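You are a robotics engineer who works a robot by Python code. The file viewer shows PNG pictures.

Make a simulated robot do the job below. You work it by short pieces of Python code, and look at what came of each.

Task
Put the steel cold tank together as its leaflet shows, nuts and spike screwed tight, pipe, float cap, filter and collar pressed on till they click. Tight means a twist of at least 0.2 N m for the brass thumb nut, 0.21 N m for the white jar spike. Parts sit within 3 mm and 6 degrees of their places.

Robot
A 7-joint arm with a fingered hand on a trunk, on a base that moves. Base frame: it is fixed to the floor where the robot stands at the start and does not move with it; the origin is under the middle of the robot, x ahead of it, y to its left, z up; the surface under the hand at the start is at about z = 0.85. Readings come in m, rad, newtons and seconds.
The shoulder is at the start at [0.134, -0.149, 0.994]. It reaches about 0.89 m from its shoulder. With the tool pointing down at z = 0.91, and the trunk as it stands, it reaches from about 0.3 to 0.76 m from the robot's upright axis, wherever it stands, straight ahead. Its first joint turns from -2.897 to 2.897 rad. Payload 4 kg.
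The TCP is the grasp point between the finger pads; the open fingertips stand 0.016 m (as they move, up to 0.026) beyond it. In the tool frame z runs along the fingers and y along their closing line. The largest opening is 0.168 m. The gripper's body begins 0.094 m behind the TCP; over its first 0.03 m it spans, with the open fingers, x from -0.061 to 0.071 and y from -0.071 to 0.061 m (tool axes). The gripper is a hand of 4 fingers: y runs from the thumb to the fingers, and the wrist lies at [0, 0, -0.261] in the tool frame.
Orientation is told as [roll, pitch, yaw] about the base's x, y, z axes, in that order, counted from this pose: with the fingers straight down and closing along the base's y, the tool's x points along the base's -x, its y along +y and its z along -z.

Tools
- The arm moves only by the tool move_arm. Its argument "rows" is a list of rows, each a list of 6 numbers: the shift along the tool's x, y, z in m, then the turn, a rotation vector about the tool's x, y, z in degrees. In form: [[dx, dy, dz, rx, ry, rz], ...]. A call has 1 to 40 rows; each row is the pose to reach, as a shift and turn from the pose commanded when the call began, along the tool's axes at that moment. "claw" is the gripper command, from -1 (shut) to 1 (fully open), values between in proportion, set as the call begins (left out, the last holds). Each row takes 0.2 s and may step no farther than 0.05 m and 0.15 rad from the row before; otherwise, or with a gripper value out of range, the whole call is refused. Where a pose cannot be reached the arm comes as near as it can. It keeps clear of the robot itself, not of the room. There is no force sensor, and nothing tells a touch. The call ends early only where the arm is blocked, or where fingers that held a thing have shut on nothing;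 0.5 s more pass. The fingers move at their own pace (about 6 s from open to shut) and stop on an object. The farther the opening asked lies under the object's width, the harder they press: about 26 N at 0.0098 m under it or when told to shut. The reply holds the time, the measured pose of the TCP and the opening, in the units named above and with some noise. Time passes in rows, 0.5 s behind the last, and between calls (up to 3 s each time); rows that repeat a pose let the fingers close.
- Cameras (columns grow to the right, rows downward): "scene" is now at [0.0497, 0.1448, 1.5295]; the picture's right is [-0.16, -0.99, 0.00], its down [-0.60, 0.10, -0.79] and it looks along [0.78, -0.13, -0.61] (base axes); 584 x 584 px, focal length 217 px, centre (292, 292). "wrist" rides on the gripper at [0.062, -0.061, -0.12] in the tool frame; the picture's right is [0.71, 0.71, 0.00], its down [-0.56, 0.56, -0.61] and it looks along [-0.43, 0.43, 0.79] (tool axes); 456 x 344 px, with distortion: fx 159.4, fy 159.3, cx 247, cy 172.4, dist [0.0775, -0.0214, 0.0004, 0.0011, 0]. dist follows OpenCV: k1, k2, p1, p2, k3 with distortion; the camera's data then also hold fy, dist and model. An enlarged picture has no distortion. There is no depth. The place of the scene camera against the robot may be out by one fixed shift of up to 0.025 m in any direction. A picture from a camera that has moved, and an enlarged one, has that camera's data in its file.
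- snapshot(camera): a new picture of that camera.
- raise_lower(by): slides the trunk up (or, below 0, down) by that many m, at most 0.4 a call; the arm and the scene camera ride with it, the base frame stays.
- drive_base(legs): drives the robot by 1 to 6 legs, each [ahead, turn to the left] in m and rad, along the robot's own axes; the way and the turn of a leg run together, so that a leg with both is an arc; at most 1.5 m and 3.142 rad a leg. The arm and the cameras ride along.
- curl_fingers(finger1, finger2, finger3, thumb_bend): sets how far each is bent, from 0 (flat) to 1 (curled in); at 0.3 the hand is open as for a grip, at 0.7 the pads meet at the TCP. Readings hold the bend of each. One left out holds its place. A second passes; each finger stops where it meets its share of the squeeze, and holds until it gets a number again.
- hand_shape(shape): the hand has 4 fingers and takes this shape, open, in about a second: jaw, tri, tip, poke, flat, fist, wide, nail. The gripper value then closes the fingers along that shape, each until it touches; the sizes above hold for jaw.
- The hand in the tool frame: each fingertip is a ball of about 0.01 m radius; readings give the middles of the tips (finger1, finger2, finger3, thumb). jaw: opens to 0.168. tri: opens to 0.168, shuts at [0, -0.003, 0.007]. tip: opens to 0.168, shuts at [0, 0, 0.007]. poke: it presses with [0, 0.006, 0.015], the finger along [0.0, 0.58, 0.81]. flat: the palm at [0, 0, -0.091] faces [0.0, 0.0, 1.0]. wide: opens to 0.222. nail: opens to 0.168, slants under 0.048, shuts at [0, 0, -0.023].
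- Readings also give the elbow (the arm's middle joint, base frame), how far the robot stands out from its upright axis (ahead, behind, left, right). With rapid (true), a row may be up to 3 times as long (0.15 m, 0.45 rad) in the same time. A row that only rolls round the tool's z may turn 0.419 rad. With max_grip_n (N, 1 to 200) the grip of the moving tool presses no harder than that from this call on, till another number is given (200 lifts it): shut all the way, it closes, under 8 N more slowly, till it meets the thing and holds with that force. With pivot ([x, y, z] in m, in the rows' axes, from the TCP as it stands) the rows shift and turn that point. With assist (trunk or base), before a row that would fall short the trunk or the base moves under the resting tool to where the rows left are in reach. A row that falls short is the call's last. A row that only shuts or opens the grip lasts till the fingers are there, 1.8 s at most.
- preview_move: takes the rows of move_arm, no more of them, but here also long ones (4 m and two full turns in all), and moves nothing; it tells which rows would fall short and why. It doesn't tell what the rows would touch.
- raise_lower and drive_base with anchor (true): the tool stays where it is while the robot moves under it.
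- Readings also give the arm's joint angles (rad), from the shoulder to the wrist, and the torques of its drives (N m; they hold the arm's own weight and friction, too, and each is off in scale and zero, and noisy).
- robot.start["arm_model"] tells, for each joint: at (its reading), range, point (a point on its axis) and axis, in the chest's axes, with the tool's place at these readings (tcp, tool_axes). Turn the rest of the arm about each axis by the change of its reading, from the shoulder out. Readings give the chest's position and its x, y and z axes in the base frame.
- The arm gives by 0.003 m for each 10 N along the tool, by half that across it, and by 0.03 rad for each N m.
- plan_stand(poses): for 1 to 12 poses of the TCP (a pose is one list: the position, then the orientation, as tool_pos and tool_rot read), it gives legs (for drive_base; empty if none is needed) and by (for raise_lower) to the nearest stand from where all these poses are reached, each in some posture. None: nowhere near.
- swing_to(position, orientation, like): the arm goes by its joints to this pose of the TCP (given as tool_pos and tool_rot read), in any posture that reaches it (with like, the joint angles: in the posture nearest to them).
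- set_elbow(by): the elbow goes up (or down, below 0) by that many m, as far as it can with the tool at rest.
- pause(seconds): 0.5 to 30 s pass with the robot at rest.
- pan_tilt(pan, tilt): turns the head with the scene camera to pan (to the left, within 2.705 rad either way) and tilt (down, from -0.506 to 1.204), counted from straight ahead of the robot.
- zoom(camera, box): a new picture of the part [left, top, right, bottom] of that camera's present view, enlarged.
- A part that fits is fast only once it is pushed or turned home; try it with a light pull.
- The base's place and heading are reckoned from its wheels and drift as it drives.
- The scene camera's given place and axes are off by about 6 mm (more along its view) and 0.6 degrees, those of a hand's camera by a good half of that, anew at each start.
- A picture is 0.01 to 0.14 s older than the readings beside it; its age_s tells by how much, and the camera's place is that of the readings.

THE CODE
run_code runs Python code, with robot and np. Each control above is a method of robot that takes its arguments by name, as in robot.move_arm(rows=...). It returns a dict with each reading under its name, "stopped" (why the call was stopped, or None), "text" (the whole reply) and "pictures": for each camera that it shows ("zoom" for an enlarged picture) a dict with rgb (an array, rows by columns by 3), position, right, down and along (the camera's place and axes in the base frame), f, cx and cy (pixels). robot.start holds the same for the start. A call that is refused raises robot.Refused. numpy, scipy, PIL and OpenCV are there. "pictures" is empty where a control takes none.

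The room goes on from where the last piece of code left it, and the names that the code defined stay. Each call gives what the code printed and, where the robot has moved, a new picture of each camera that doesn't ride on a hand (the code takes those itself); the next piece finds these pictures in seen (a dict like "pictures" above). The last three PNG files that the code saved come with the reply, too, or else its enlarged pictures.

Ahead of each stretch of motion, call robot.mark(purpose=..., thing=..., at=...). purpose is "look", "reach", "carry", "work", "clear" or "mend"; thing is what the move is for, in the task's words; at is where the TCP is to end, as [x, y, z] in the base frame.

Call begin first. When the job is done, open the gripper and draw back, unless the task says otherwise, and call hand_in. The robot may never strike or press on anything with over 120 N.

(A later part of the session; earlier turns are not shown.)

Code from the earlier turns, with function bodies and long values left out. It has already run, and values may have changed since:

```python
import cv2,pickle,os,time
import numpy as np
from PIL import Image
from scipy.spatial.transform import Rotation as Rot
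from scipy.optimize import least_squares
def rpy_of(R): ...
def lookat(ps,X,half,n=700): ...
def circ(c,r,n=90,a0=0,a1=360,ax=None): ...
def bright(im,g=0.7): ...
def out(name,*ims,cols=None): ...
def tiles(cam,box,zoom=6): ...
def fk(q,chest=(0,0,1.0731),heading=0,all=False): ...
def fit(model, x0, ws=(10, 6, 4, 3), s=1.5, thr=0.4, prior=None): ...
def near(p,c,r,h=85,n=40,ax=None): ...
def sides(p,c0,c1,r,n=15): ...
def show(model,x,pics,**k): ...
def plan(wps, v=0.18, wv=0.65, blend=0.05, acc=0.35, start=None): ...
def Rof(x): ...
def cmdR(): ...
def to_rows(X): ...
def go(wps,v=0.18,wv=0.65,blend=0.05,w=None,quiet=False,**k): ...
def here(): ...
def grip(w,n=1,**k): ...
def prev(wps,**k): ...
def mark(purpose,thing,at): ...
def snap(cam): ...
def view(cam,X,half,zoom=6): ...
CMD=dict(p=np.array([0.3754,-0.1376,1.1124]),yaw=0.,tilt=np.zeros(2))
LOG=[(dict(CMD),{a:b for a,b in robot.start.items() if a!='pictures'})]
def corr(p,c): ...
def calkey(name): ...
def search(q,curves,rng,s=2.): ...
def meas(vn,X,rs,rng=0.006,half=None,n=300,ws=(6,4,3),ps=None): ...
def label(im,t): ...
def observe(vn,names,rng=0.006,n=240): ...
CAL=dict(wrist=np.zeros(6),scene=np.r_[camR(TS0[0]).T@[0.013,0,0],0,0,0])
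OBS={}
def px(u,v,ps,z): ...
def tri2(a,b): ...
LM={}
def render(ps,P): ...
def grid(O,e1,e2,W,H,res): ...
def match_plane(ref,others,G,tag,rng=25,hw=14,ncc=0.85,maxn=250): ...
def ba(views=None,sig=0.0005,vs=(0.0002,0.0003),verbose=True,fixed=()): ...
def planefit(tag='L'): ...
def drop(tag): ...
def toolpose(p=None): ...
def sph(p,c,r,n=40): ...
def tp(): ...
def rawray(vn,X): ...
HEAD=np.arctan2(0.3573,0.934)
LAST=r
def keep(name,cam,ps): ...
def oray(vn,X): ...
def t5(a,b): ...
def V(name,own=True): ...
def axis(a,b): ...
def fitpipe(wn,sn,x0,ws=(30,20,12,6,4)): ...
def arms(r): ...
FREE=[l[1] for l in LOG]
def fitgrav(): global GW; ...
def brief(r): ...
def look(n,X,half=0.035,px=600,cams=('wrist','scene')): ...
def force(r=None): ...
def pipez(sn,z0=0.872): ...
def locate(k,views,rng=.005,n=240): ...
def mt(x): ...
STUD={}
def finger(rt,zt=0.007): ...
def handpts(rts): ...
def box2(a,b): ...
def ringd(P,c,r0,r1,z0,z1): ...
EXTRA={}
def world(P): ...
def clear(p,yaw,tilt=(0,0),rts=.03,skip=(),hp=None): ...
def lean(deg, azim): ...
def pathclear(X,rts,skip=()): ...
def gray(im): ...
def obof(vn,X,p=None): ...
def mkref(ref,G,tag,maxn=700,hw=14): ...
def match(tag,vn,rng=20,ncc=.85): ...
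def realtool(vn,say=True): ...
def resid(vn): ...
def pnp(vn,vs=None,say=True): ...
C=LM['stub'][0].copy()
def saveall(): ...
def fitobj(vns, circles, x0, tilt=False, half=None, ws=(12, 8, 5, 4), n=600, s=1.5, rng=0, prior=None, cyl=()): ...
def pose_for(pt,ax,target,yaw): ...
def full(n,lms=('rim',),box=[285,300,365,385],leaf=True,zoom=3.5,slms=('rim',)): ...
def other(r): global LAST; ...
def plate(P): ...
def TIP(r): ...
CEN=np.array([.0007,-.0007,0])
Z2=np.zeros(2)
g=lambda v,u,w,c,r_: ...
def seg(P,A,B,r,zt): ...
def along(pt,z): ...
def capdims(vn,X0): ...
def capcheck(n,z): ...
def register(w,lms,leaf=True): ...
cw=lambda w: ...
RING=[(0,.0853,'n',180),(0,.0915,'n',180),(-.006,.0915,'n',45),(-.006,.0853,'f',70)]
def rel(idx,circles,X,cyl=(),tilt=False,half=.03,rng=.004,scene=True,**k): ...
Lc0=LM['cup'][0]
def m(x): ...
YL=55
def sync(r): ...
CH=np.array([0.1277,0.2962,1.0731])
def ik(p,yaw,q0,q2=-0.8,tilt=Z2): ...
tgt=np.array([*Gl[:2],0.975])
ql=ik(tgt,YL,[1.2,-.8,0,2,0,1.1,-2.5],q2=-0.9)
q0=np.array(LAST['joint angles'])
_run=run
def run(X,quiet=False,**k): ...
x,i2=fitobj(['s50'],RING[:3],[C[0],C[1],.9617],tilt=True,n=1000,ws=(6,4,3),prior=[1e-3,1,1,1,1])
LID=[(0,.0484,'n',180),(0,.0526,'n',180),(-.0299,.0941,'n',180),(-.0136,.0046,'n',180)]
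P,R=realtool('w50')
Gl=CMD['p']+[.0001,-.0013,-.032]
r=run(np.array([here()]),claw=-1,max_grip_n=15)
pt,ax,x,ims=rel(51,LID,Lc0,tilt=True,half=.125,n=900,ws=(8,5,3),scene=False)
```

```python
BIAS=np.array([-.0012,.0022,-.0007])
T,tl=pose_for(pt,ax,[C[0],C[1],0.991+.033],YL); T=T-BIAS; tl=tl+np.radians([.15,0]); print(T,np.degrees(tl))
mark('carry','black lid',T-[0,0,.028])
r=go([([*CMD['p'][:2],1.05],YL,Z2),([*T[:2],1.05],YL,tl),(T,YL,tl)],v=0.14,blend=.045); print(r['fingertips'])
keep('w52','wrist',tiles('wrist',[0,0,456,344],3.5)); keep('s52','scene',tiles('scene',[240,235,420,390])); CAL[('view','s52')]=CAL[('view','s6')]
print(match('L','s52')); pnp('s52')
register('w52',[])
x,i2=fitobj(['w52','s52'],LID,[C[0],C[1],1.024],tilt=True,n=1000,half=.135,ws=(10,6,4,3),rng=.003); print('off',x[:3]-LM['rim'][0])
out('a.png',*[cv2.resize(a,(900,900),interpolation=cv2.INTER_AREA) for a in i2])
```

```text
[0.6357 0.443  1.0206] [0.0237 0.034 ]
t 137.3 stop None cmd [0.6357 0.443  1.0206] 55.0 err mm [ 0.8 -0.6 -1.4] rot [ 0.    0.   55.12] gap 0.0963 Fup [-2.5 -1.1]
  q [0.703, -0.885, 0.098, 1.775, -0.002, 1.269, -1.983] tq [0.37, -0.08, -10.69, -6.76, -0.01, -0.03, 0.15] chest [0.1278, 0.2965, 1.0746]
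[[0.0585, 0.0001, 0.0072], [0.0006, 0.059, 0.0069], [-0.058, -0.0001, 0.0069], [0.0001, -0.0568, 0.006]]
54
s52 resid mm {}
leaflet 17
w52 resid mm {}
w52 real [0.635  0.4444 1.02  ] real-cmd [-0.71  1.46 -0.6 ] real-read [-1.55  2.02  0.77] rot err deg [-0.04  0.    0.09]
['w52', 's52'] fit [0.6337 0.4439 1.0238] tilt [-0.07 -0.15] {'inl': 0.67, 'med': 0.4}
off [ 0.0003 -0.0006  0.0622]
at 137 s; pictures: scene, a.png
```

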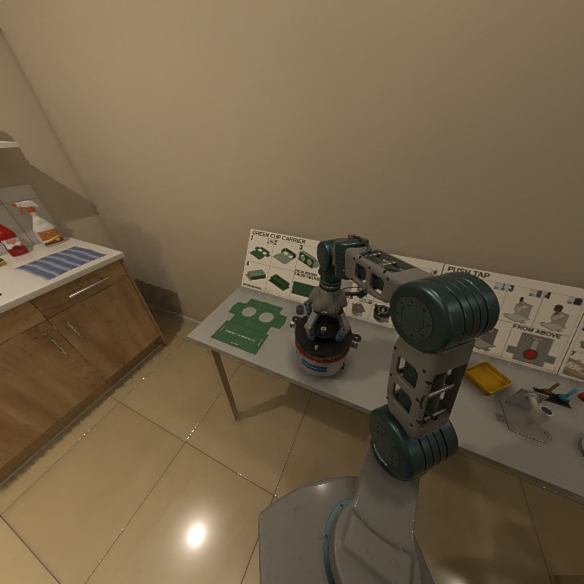

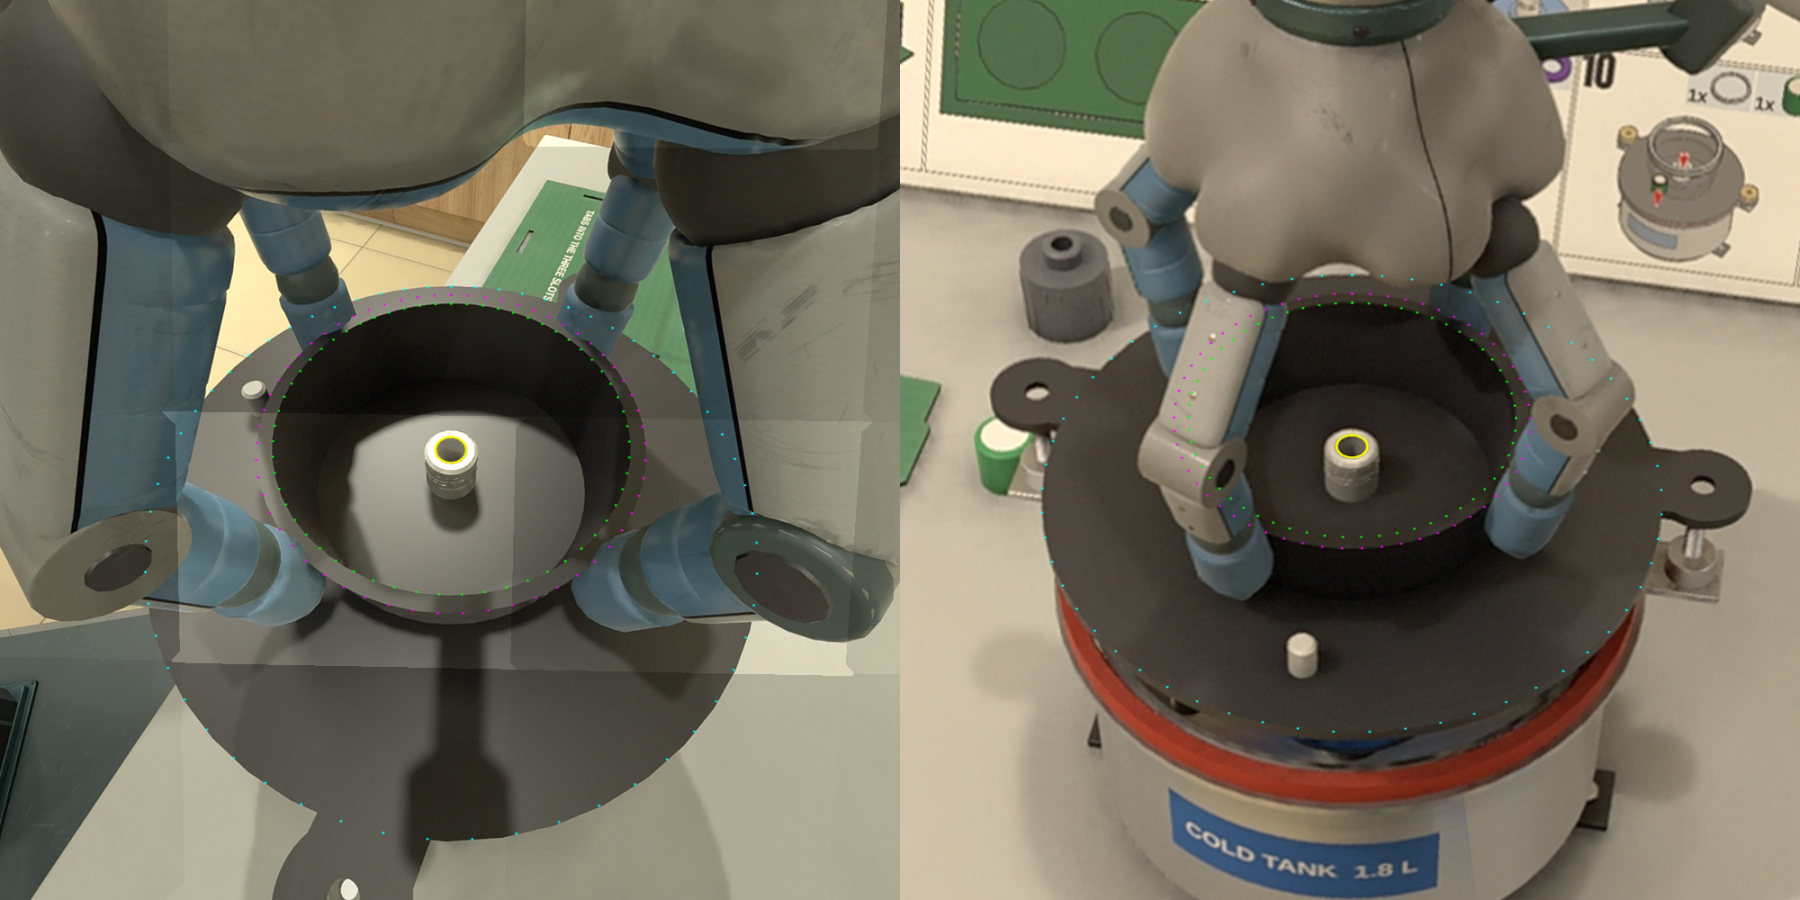

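```python
ims=[]; STZ={}
for k,vs in(('R',['w18','s50','s1']),('L',['w18','w49','s50'])):
    S=STUD[k]; qs=[lookat(V(v),[*S,0.97],0.016,320) for v in vs]
    def m(x):
        X,Y,zb,zt,rb,r,rt=x; L=[]
        for q,v in zip(qs,vs):
            L+=[(q,near(q,[X,Y,zb],rb,140)),(q,circ([X,Y,zt],rt,24))]
            if v[0]=='w': L+=[(q,s) for s in sides(q,[X,Y,zb+.002],[X,Y,zt-.002],r)]
        return L
    y,i=fit(m,[*S,0.9641,0.9805,.008,.0029,.0022],ws=(8,6,4),s=2); print(k,y,i); ims+=show(m,y,qs); STUD[k]=y[:2].copy(); STZ[k]=y[2:4]
out('a.png',*ims,cols=3)
def ears(sn,xl,wn=None):
    ims=[]; E={}
    for k in'RL':
        z=xl[2]-.0299-(STUD[k]-xl[:2])@xl[3:5]
        for v in [sn]+([wn] if wn and k=='R' else []):
            y,i2=fitobj([v],[(0,.0149,'n',180),(0,.0037,'n',180)],[*STUD[k],z],prior=[1,1,1e-6],half=.022,n=400,ws=(8,5,4)); ims+=[cv2.resize(i2[0],(400,400))]; print(k,v,'ear-stud mm',np.round((y[:2]-STUD[k])*1e3,2)); E[k,v]=y
    return E,ims
E,ims=ears('s52',x,'w52')
y,i2=fitobj(['w52'],[(0,.0022,'n',180)],[*STUD['R'],STZ['R'][1]],prior=[1,1,1e-6],half=.01,n=400,rng=.002); print(y[:2]-STUD['R'])
out('b.png',*ims,*i2)
```

```text
R [0.6305 0.3375 0.9633 0.9799 0.0079 0.0033 0.0019] {'inl': 0.49, 'med': 0.74}
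L [0.6748 0.5434 0.9635 0.9799 0.008  0.003  0.002 ] {'inl': 0.58, 'med': 0.68}
['s52'] fit [0.6317 0.3371 0.9937] tilt [] {'inl': 0.78, 'med': 0.34}
R s52 ear-stud mm [ 1.21 -0.41]
['w52'] fit [0.6316 0.337  0.9937] tilt [] {'inl': 0.36, 'med': 0.81}
R w52 ear-stud mm [ 1.1  -0.51]
['s52'] fit [0.6745 0.5428 0.9942] tilt [] {'inl': 0.7, 'med': 0.45}
L s52 ear-stud mm [-0.33 -0.58]
['w52'] fit [0.6308 0.3376 0.9799] tilt [] {'inl': 0.43, 'med': 0.66}
[0.0004 0.0001]
at 137 s; pictures: a.png, b.png
```

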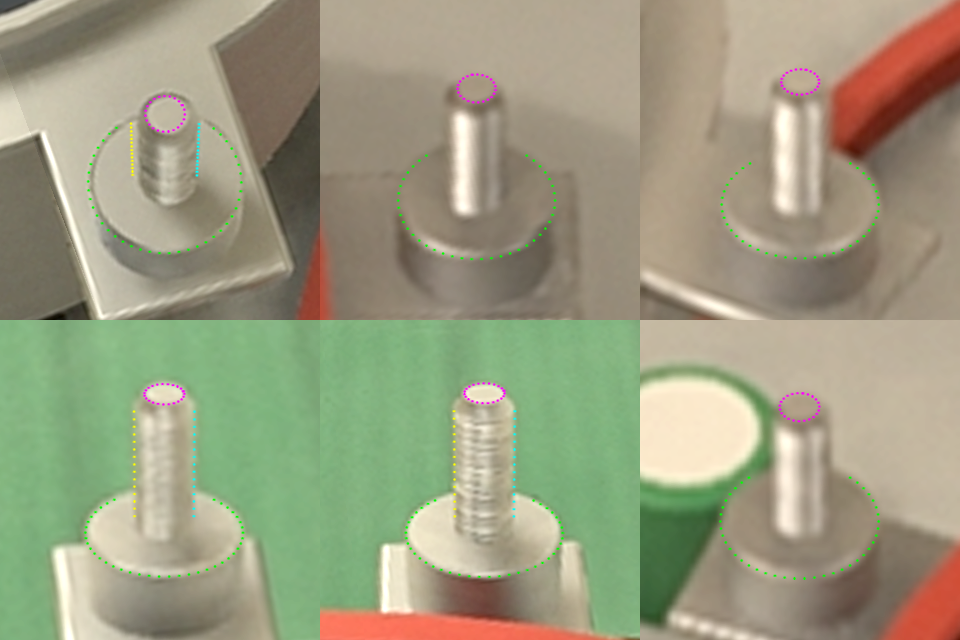

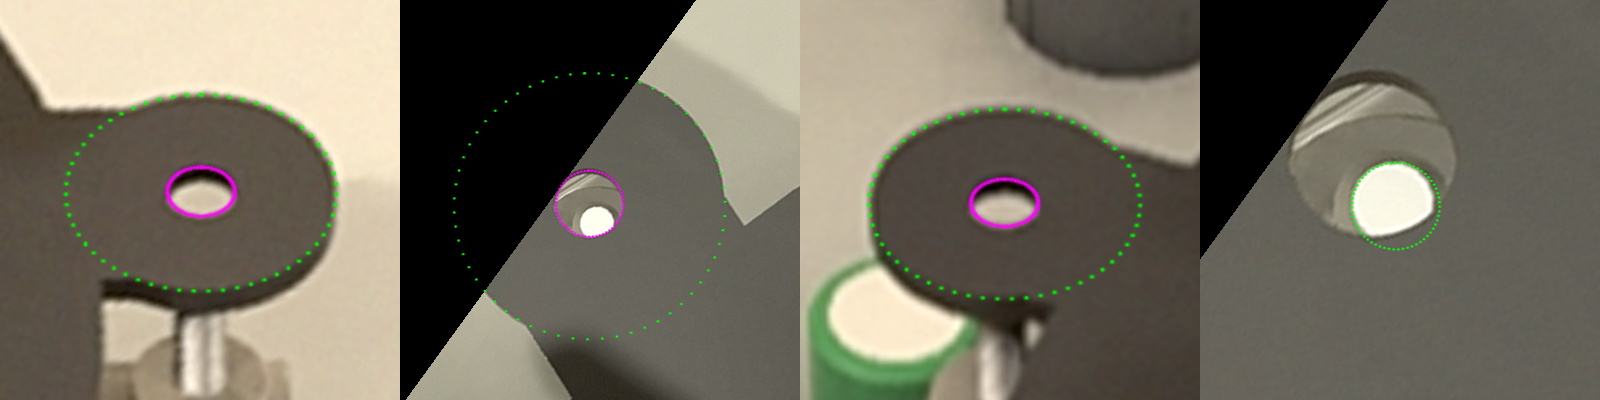

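```python
T=T+[-.0004,.0005,0]; YL2=YL-.4
r=go([(T-[0,0,.006],YL2,tl),(T-[0,0,.0155],YL2,tl)],v=0.018,blend=.003)
if force().mean()<2.5:
    r=go([(T-[0,0,.0292],YL2,tl)],v=0.02)
print(r['fingertips'])
keep('w53','wrist',tiles('wrist',[0,0,456,344],3.5)); keep('s53','scene',tiles('scene',[240,235,420,390])); CAL[('view','s53')]=CAL[('view','s6')]
print(match('L','s53')); pnp('s53'); register('w53',[])
x,i2=fitobj(['w53','s53'],LID,[C[0],C[1],CMD['p'][2]+.004],tilt=True,n=1000,half=.135,ws=(10,6,4,3),rng=.003); print('off',x[:3]-LM['rim'][0])
out('a.png',*[cv2.resize(a,(900,900),interpolation=cv2.INTER_AREA) for a in i2])
```

```text
t 138.8 stop None cmd [0.6353 0.4435 1.0051] 54.6 err mm [0.6 0.5 1.5] rot [-0.06 -0.06 54.66] gap 0.0963 Fup [-2.  -1.4]
  q [0.707, -0.892, 0.112, 1.81, -0.002, 1.22, -1.97] tq [-0.01, 0.0, -10.66, -6.77, 0.09, 0.04, 0.12] chest [0.1278, 0.2966, 1.0746]
t 140.1 stop None cmd [0.6353 0.4435 0.9914] 54.6 err mm [-0.9 -1.1  2.8] rot [-0.06 -0.06 54.66] gap 0.0957 Fup [7.8 6.6]
  q [0.712, -0.895, 0.124, 1.84, -0.003, 1.176, -1.97] tq [-0.26, 0.0, -7.36, -4.46, 0.01, 0.05, 0.15] chest [0.1273, 0.2965, 1.0748]
[[0.0585, 0.0001, 0.0072], [0.0006, 0.059, 0.0069], [-0.058, -0.0001, 0.0069], [0.0001, -0.0568, 0.006]]
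53
s53 resid mm {}
leaflet 15
w53 resid mm {}
w53 real [0.6344 0.4449 0.9932] real-cmd [-0.83  1.41  1.79] real-read [ 0.03  2.47 -1.04] rot err deg [ 0.04 -0.09 -0.01]
['w53', 's53'] fit [0.6333 0.4444 0.9975] tilt [-0.02 -0.17] {'inl': 0.67, 'med': 0.4}
off [-0.0002 -0.0002  0.0359]
at 140 s; pictures: scene, a.png
```

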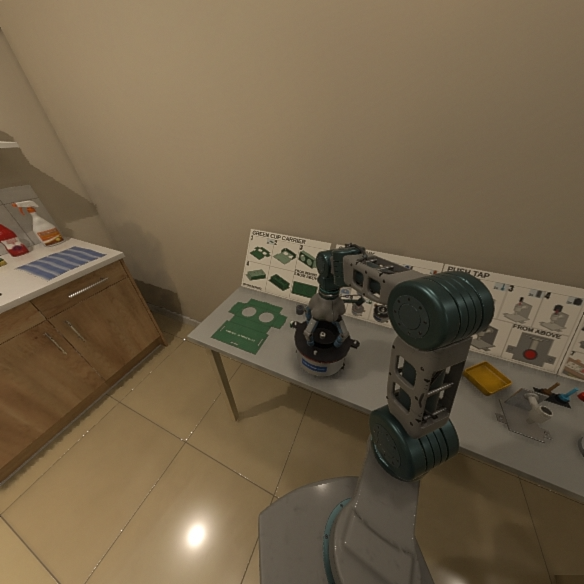

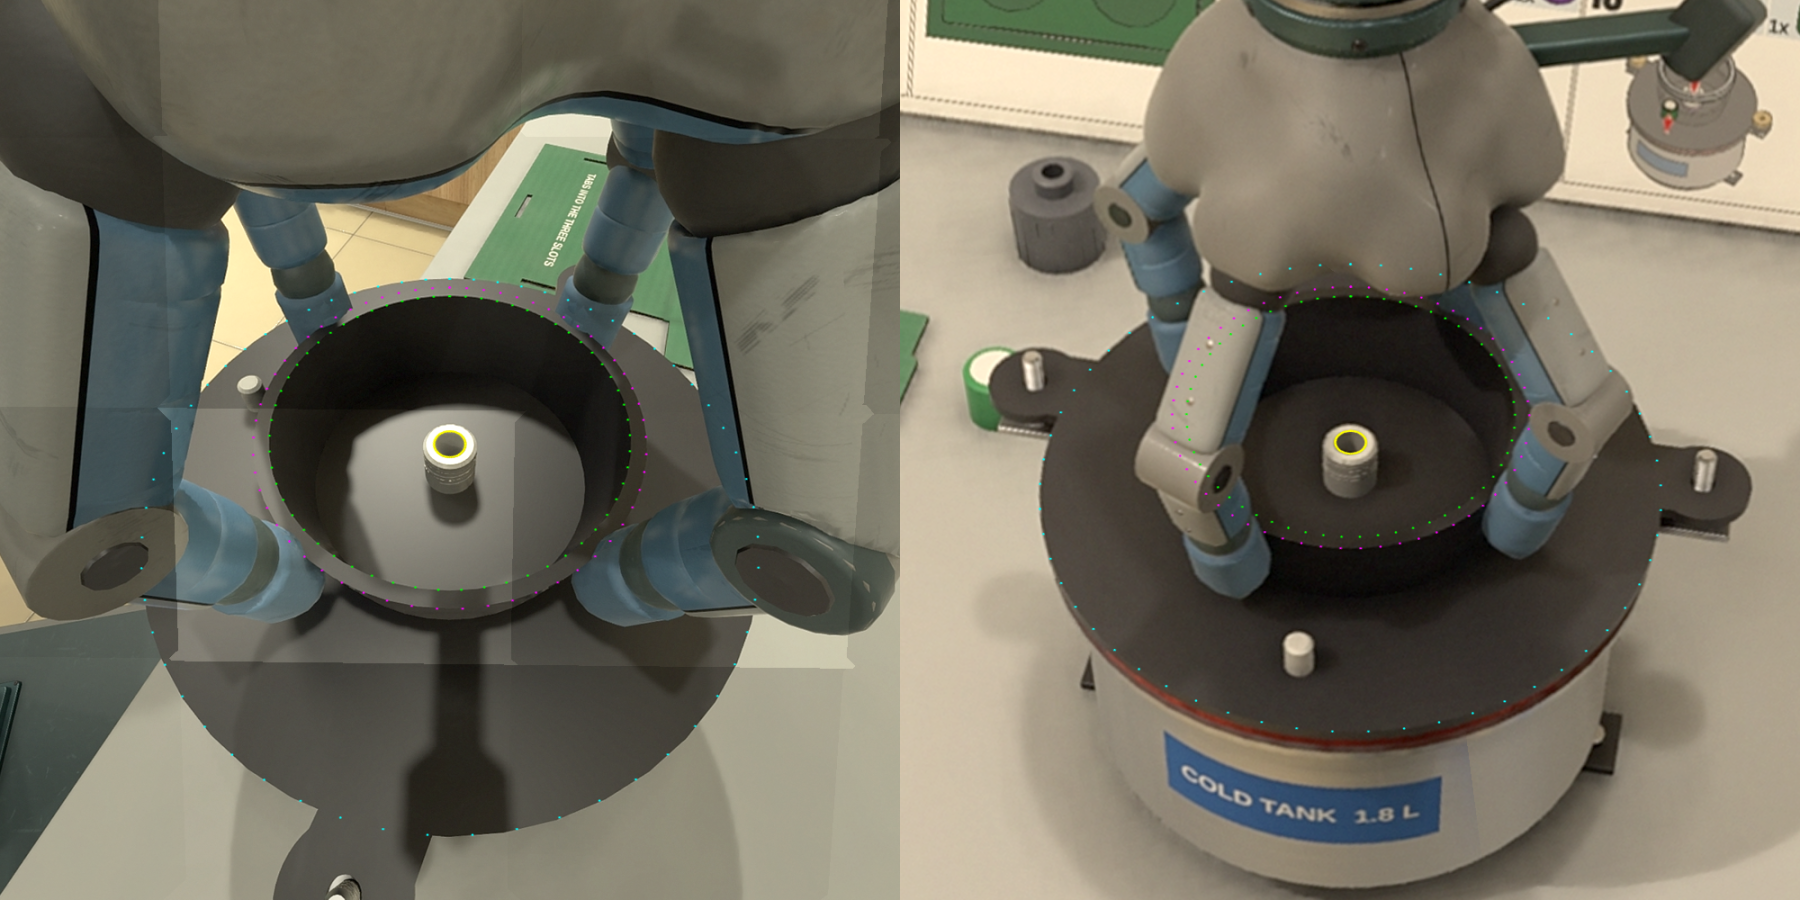

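```python
LIDX=x.copy()
for k in('cup','lidstub','earL','earR','float','blue','captop','pipe','ycap','disc','rod'):
    for kk in list(OBS):
        if kk[1]==k: OBS[(kk[0],k+'_old')]=OBS.pop(kk)
    LM[k+'_old']=LM[k]
LM['cup']=(x[:3].copy(),[.0526,.0484]); LM['lidstub']=(x[:3]-[0,0,.0136],[.0046]); LM['lidedge']=(x[:3]-[0,0,.0299],[.0941])
EXTRA['lid']=lambda P:np.minimum(ringd(P,C,-1,.0941,.96,.9676),np.minimum(ringd(P,STUD['R'],-1,.015,.96,.9676),ringd(P,STUD['L'],-1,.015,.96,.9676)))
EXTRA['cup']=lambda P:np.minimum(ringd(P,C,.0475,.0526,.99,.9975),ringd(P,C,.044,.05,.96,.99))
mark('clear','black lid',CMD['p']+[0,0,.04])
x_=here(); x_[2]+=.002
r=run(np.array([x_]*3),claw=cw(0.122),max_grip_n=200)
r=go([(CMD['p']+[0,0,.032],YL2,Z2)],v=0.09)
BIAS=np.array([-.002,.005,-.0007]); N1=LM['nut1'][0]; H=N1-BIAS+[0,0,.045]
mark('reach','brass thumb nut',N1)
r=go([(CMD['p']+[.01,-.04,.025],50,Z2),([*H[:2],1.02],0,Z2),(H,0,Z2)],v=0.14,blend=.06,claw=cw(0.042)); FREE.append(LOG[-1][1]); print(r['fingertips'])
LM['nut1']=(N1,[.0028]); LM['nut2']=(LM['nut2'][0],[.0028])
ims=full(54,lms=('nut1',),slms=('cup','lidstub'),box=[285,300,455,400])
out('a.png',bright(lookat(V('w54'),N1-[0,0,.006],0.022,700)['rgb']),bright(lookat(V('s54'),[C[0],C[1],.97],0.135,700)['rgb']))
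Image.fromarray(snap('wrist')['rgb']).resize((912,688),Image.LANCZOS).save('b.png')
```

```text
t 141.1 stop None cmd [0.6353 0.4435 0.9934] 54.6 err mm [ 1.7 -0.3 -1.9] rot [-0.06 -0.06 54.66] gap 0.1237 Fup [-0.6  0.3]
  q [0.71, -0.895, 0.127, 1.838, -0.002, 1.175, -1.972] tq [0.09, -0.17, -10.32, -6.23, 0.12, -0.02, 0.12] chest [0.1277, 0.2966, 1.0746]
t 142.2 stop None cmd [0.6353 0.4435 1.0254] 54.6 err mm [ 1.  -0.3  0.2] rot [-0.06 -0.06 54.66] gap 0.1235 Fup [ 0.8 -0.3]
  q [0.695, -0.871, 0.091, 1.763, -0.003, 1.285, -1.977] tq [-0.32, 0.13, -9.5, -6.56, 0.18, 0.11, 0.08] chest [0.1278, 0.2966, 1.0746]
t 146.0 stop None cmd [0.7261 0.1429 0.9113] 0.0 err mm [ 0.9 -2.7 -1. ] rot [0.06 0.06 0.  ] gap 0.0414 Fup [ 1.2 -0.3]
  q [1.018, -0.468, 0.487, 1.628, -0.002, 1.026, -1.754] tq [-0.09, -0.08, -13.54, -6.05, 0.14, -0.04, 0.14] chest [0.1277, 0.2965, 1.0751]
[[0.0305, -0.0001, 0.0071], [-0.0002, 0.0301, 0.0076], [-0.0296, -0.0009, 0.007], [0.0004, -0.0297, 0.0068]]
leaflet 6
w54 resid mm {'nut1': 0.06}
w54 real [0.724  0.1443 0.9115] real-cmd [-2.08  1.37  0.14] real-read [-2.99  4.07  1.16] rot err deg [ 0.07  0.09 -0.01]
s54 resid mm {'cup': 0.04, 'lidstub': 0.02}
at 146 s; pictures: scene, a.png, b.png
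```

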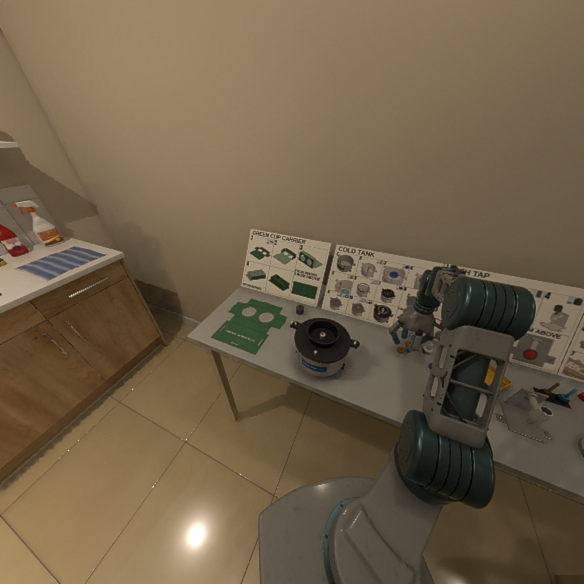

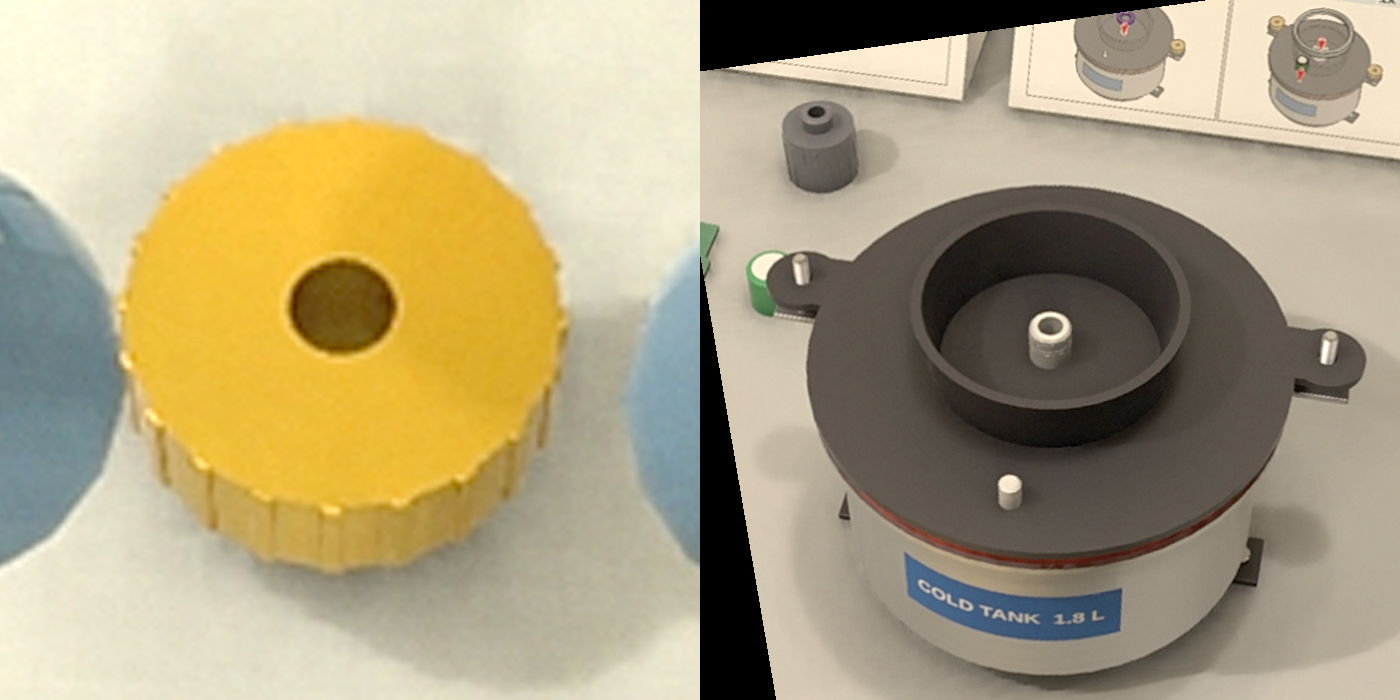

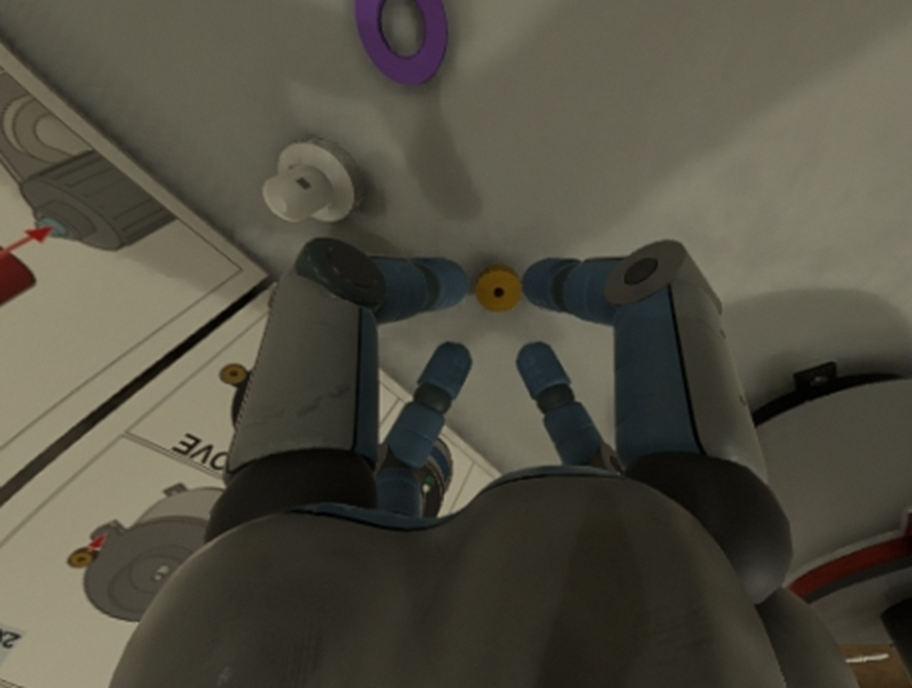

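```python
qs=[lookat(V(v),N1-[0,0,.006],0.022,n_) for v,n_ in(('w54',500),('s54',300),('s1',300),('w0',300))]
def m(x):
    X,Y,Zt,r,rh,h=x; c=np.array([X,Y,Zt]); L=[]
    for q in qs: L+=[(q,circ(c,r,70)),(q,circ(c,rh,40)),(q,near(q,c-[0,0,h],r,70))]
    return L
x,i=fit(m,[*N1,.0136,.0033,.012],ws=(10,6,4)); print(x,i); out('a.png',*show(m,x,qs))
NUT=[(0,x[3],'n',180),(0,x[4],'n',180),(-x[5],x[3],'n',70)]; HN=x[5]
P,R=realtool('w54'); print(x[:3]-P-R@CEN); y,_=fitobj(['w54'],NUT,x[:3]); print(y-P-R@CEN); N1=x[:3].copy()
```

```text
[0.724  0.1479 0.8656 0.0134 0.0029 0.0125] {'inl': 0.41, 'med': 0.89}
w54 real [0.724  0.1443 0.9115] real-cmd [-2.08  1.37  0.14] real-read [-2.99  4.07  1.16] rot err deg [ 0.07  0.09 -0.01]
[ 0.0006  0.0043 -0.0458]
['w54'] fit [0.7229 0.1472 0.8672] tilt [] {'inl': 0.34, 'med': 1.3}
[-0.0004  0.0036 -0.0443]
at 146 s; pictures: a.png
```

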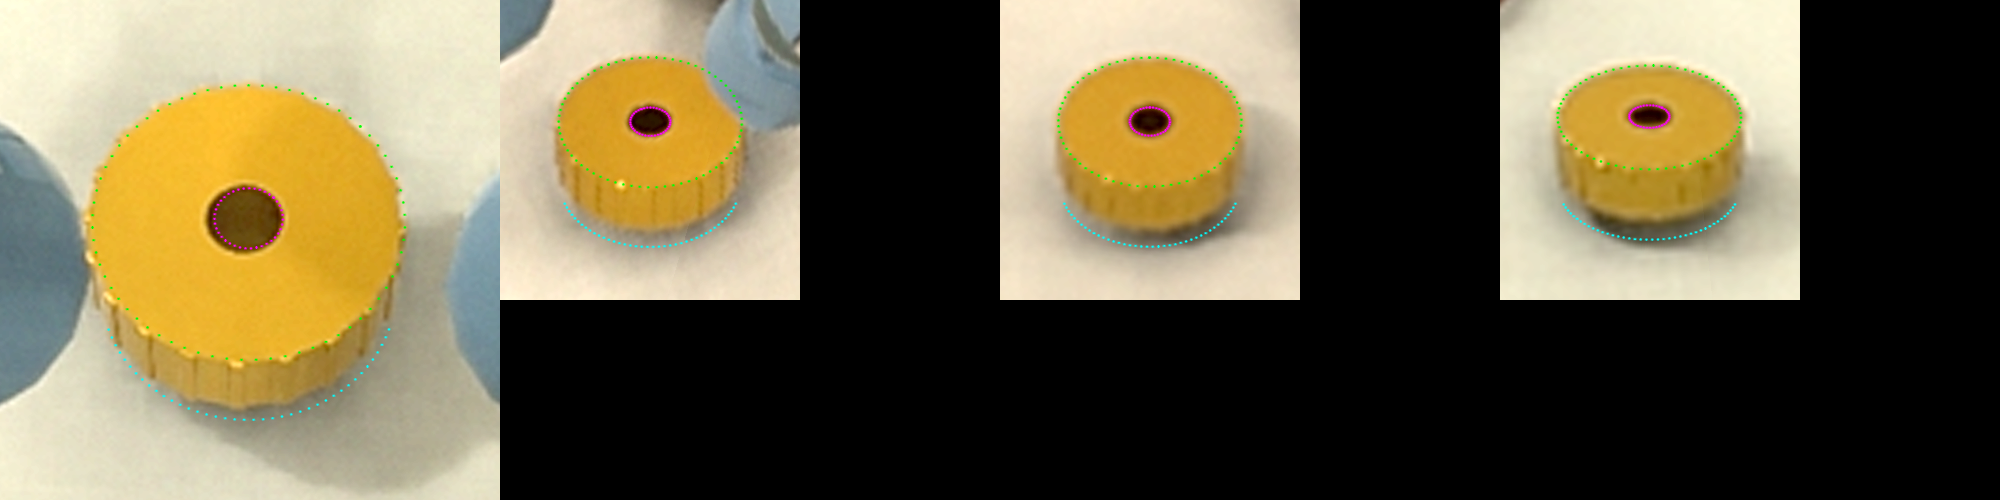

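```python
NUT=[(0,.0136,'n',180),(0,.0033,'n',180),(-.009,.0136,'n',70)]
BIAS=P-CMD['p']; Gn=CMD['p']+[.0003,.0033,-.0425]
mark('reach','brass thumb nut',Gn)
r=go([(Gn+[0,0,.025],0,Z2),(Gn,0,Z2)],v=0.045,blend=.012,claw=cw(0.037)); print(r['fingertips'])
pt,ax,x,ims=rel(55,NUT,N1,half=.03); out('a.png',*ims); print(along(pt,.0033))
```

```text
t 147.5 stop None cmd [0.7264 0.1462 0.8688] 0.0 err mm [-0.1 -0.7 -0.2] rot [0.06 0.06 0.  ] gap 0.0362 Fup [-0.8  0.8]
  q [1.016, -0.475, 0.555, 1.681, -0.002, 0.906, -1.744] tq [0.36, -0.3, -14.78, -5.41, 0.07, -0.04, 0.14] chest [0.1278, 0.2965, 1.0751]
[[0.0282, 0.0001, 0.0068], [-0.0001, 0.0283, 0.0069], [-0.0281, 0.0004, 0.006], [0.0004, -0.0282, 0.007]]
['w55'] fit [0.7253 0.1475 0.8632] tilt [] {'inl': 0.77, 'med': 0.19}
in tool mm [-0.99 -0.11  5.74] axis deg [ 0.18 -0.06] world off [ 1.68  0.58 -5.74]
[ 0.0002 -0.0013  0.0033]
at 148 s; pictures: scene, a.png
```

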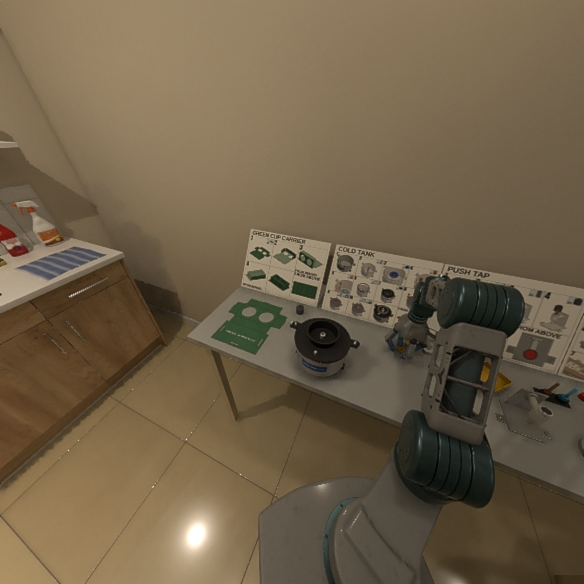

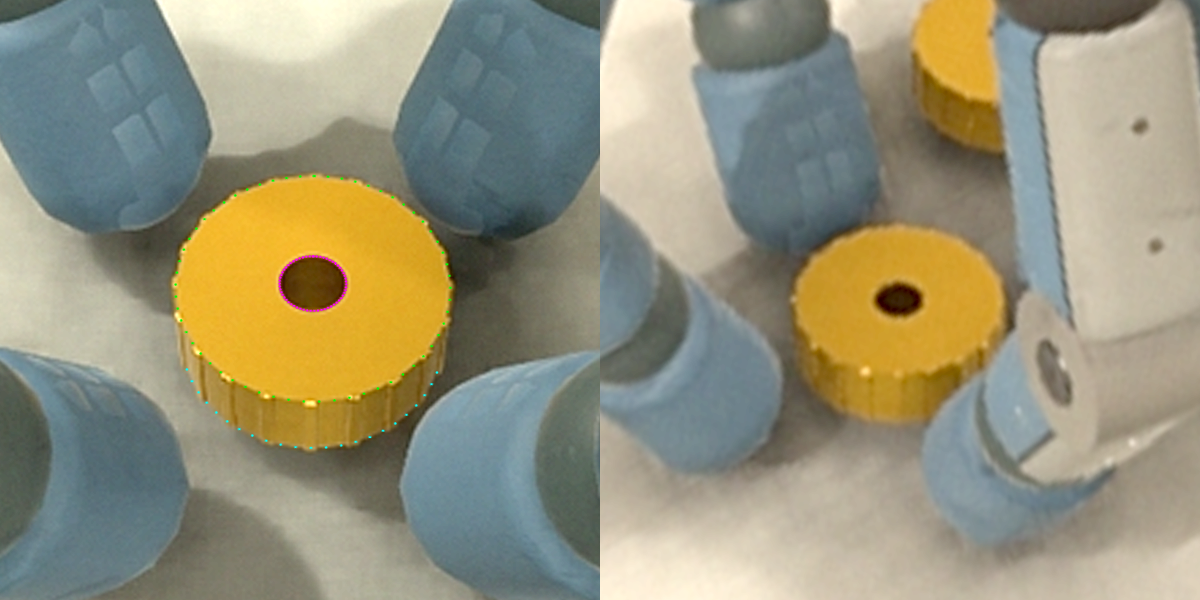

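```python
CEN=np.array([.0008,-.00035,0]); NUT=[(0,.01338,'n',180),(0,.00325,'n',180),(-.0089,.01338,'n',70)]
x_=here(); x_[:3]+=[.0005,-.0003,-.001]
r=run(np.array([x_]*7),claw=-1,max_grip_n=6); print(r['fingertips'],r['bend'])
pt,ax,x,ims=rel(56,NUT,N1,half=.03,tilt=True); out('a.png',*ims)
```

```text
t 149.0 stop None cmd [0.7269 0.1459 0.8678] 0.0 err mm [ 1.2 -0.7 -0. ] rot [0.06 0.06 0.  ] gap 0.023 Fup [ 0.2 -1.3]
  q [1.014, -0.475, 0.559, 1.681, -0.002, 0.902, -1.744] tq [-0.23, -0.02, -14.39, -5.91, 0.11, 0.07, 0.12] chest [0.1278, 0.2965, 1.0751]
[[0.0196, 0.0005, 0.0064], [-0.0006, 0.0212, 0.0059], [-0.0203, 0.0, 0.0058], [-0.0003, -0.0205, 0.006]] [0.65, 0.65, 0.65, 0.65]
['w56'] fit [0.7233 0.1468 0.8663] tilt [0.24 1.04] {'inl': 0.66, 'med': 0.31}
in tool mm [ 1.54 -0.43  1.62] axis deg [-0.2   1.03] world off [-0.74 -0.08 -1.62]
at 149 s; pictures: scene, a.png
```

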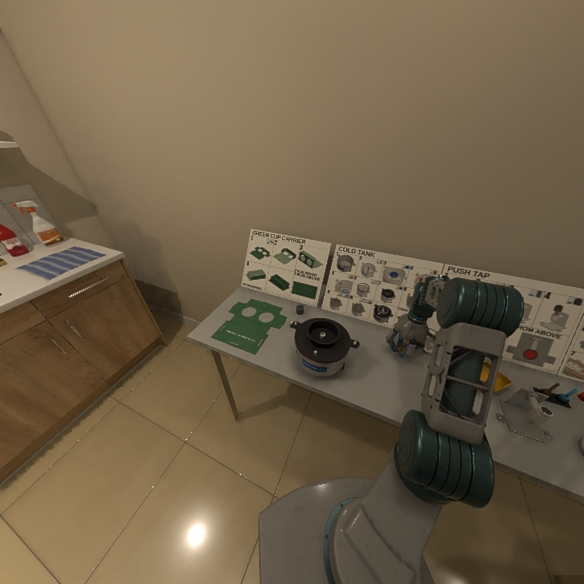

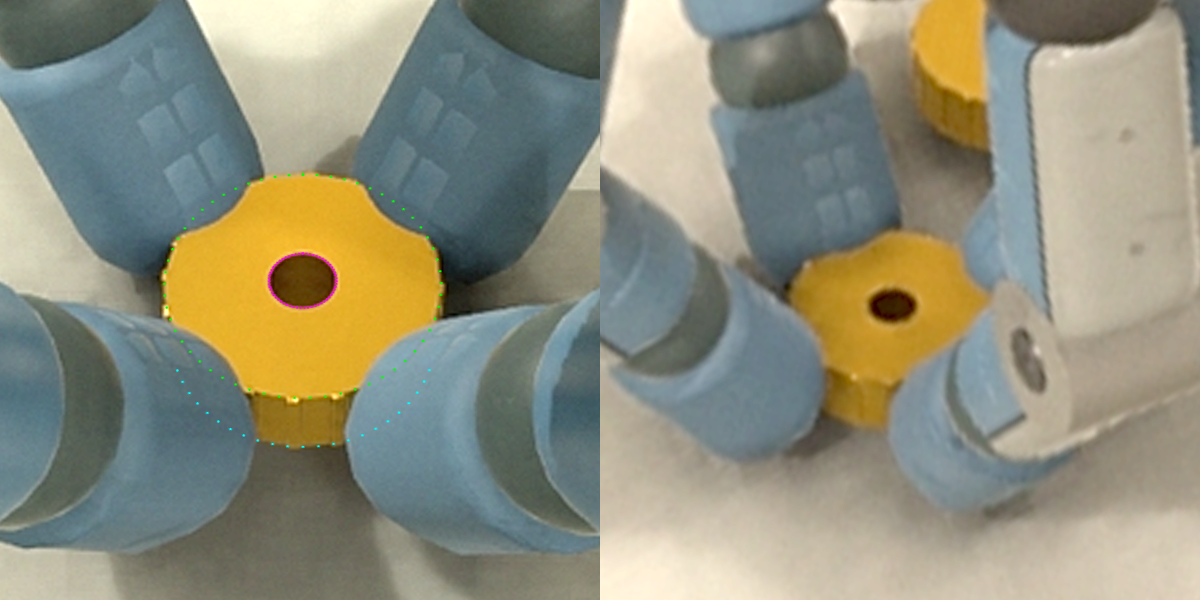

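```python
BIAS=np.array([-.0012,.003,-.0005]); YN=50; SR=np.array([*STUD['R'],0.9799]); HN=.014
pt=along(pt,.0022)
T,tl=pose_for(pt,np.array([0,0,-1.]),SR+[0,0,HN+.008],YN); T=T-BIAS
mark('carry','brass thumb nut',T-[0,0,.012])
r=go([([*CMD['p'][:2],1.0],0,Z2),([*T[:2],1.045],YN,Z2),(T,YN,Z2)],v=0.15,blend=.05); FREE.append(LOG[-1][1]); print(r['fingertips'])
def nutcheck(n,S,z,lms=('cup','lidedge'),scene=True,tilt=True):
    ims=full(n,lms=lms,slms=('cup','lidedge'),box=[285,300,375,385])
    x1,i1=fitobj(['w%d'%n],NUT,[S[0],S[1],z],tilt=tilt,half=.03,rng=.004); P,R=realtool('w%d'%n,False); print('wrist only: off',np.round((x1[:3]-S)*1e3,2),'in tool',np.round(R.T@(x1[:3]-P)*1e3,2))
    x,i2=fitobj(['w%d'%n,'s%d'%n],NUT,x1,tilt=tilt,half=.03); print('both: off',np.round((x[:3]-S)*1e3,2),'in tool',np.round(R.T@(x[:3]-P)*1e3,2))
    out('a.png',i2[0],cv2.resize(i2[1],(600,600)),cv2.resize(ims[0],(600,600)))
    return x
x=nutcheck(57,SR,1.002)
```

```text
t 152.5 stop None cmd [0.6324 0.3355 1.0046] 50.0 err mm [ 1.5 -0.2 -1.2] rot [ 0.23  0.23 50.08] gap 0.023 Fup [-1.2  0.4]
  q [0.904, -0.86, 0.033, 1.915, -0.002, 1.197, -2.121] tq [0.26, -0.02, -9.31, -6.23, 0.0, -0.08, 0.15] chest [0.1279, 0.2972, 1.0755]
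[[0.0196, 0.0005, 0.0064], [-0.0006, 0.0212, 0.0059], [-0.0203, 0.0, 0.0058], [-0.0003, -0.0205, 0.006]]
leaflet 31
w57 resid mm {'cup': 0.03, 'lidedge': 0.18}
w57 real [0.6318 0.338  1.0031] real-cmd [-0.51  2.43 -1.5 ] real-read [-2.06  2.68 -0.3 ] rot err deg [-0.12  0.21  0.06]
s57 resid mm {'cup': 0.04, 'lidedge': 0.05}
['w57'] fit [0.6311 0.3369 1.001 ] tilt [-0.68  0.13] {'inl': 0.67, 'med': 0.57}
wrist only: off [ 0.66 -0.59 21.07] in tool [ 1.28 -0.14  2.13]
['w57', 's57'] fit [0.6311 0.3374 1.0003] tilt [-0.35 -0.28] {'inl': 0.5, 'med': 0.65}
both: off [ 0.62 -0.14 20.41] in tool [0.96 0.18 2.79]
at 152 s; pictures: scene, a.png
```

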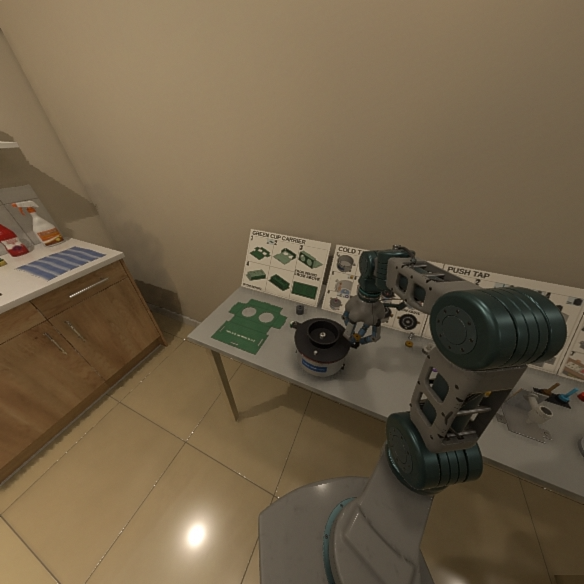

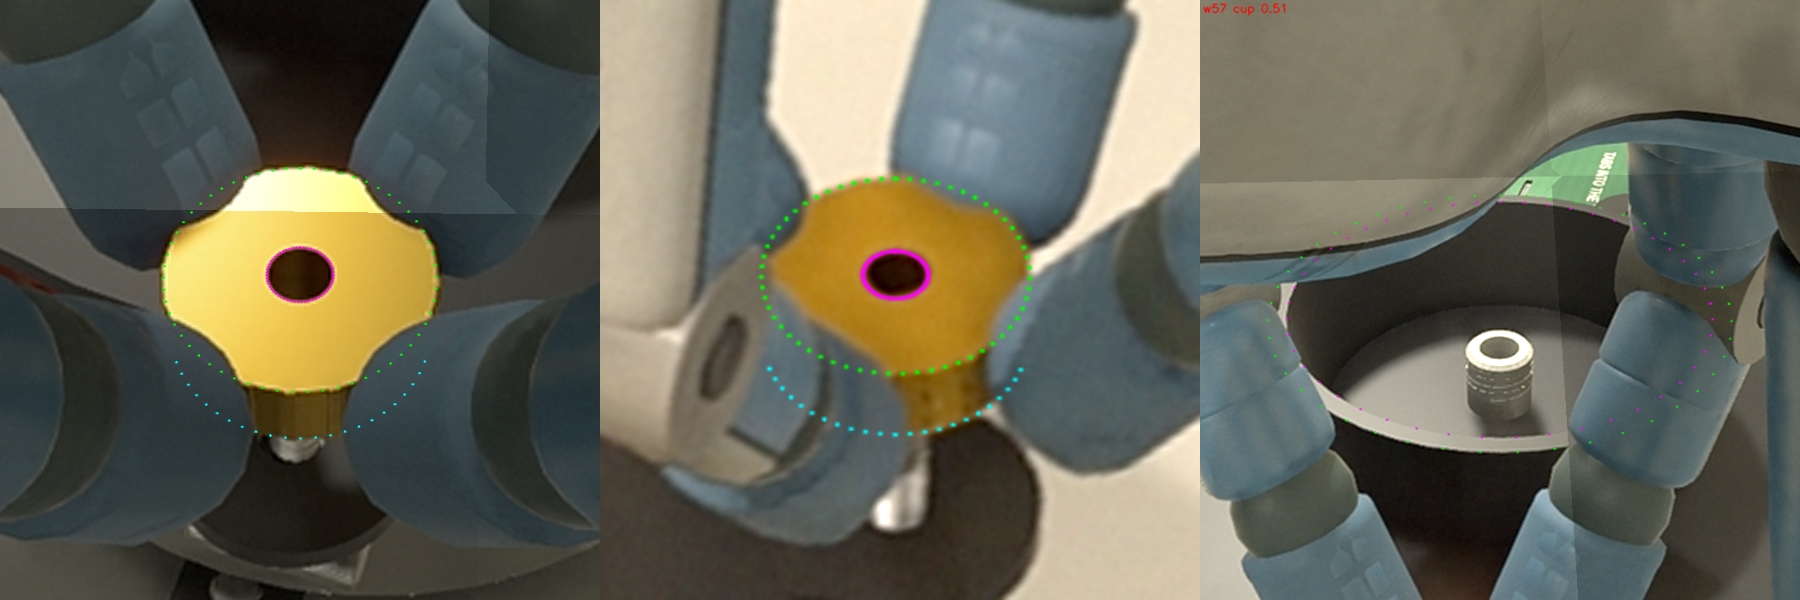

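```python
T=T+[-.0005,.0001,0]
r=go([(T-[0,0,.003],YN,Z2),(T-[0,0,.0105],YN,Z2)],v=0.015,blend=.002)
for d_ in(.0135,.0165):
    if force().mean()<1.8: r=go([(T-[0,0,d_],YN,Z2)],v=0.015)
print(r['fingertips'])
x=nutcheck(58,SR,CMD['p'][2]-.003)
```

```text
t 153.7 stop None cmd [0.6319 0.3356 0.9941] 50.0 err mm [ 0.4  2.  -1. ] rot [ 0.11  0.11 50.08] gap 0.023 Fup [0.8 0.9]
  q [0.906, -0.866, 0.04, 1.943, -0.002, 1.162, -2.117] tq [0.09, -0.32, -8.73, -6.04, 0.02, 0.0, 0.11] chest [0.128, 0.2973, 1.0755]
t 154.5 stop None cmd [0.6319 0.3356 0.9911] 50.0 err mm [ 0.2 -0.3 -0.1] rot [ 0.11  0.11 49.96] gap 0.0231 Fup [0.3 0.3]
  q [0.906, -0.867, 0.045, 1.948, -0.002, 1.152, -2.115] tq [-1.16, -0.83, -8.92, -6.17, -0.11, 0.08, 0.09] chest [0.1279, 0.2971, 1.0755]
t 155.2 stop None cmd [0.6319 0.3356 0.9881] 50.0 err mm [ 0.5 -0.  -0.5] rot [ 0.    0.06 49.96] gap 0.0231 Fup [0.5 1.2]
  q [0.908, -0.867, 0.047, 1.953, -0.002, 1.145, -2.117] tq [-0.9, -0.02, -8.89, -5.91, -0.19, 0.35, 0.11] chest [0.1281, 0.2972, 1.0755]
[[0.0196, 0.0005, 0.0064], [-0.0002, 0.0197, 0.0061], [-0.0203, 0.0, 0.0058], [-0.0002, -0.0206, 0.0073]]
leaflet 27
w58 resid mm {'cup': 0.17, 'lidedge': 0.52}
w58 real [0.6311 0.3383 0.9884] real-cmd [-0.75  2.69  0.29] real-read [-1.29  2.74  0.79] rot err deg [-0.1   0.24  0.02]
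s58 resid mm {'cup': 0.02, 'lidedge': 0.04}
['w58'] fit [0.6309 0.3366 0.9869] tilt [-0.13  0.12] {'inl': 0.69, 'med': 0.67}
wrist only: off [ 0.4  -0.88  7.03] in tool [ 1.47 -0.92  1.46]
['w58', 's58'] fit [0.6308 0.3375 0.9856] tilt [ 1.38 -0.69] {'inl': 0.46, 'med': 0.81}
both: off [0.29 0.01 5.71] in tool [ 0.86 -0.27  2.78]
at 155 s; pictures: scene, a.png
```

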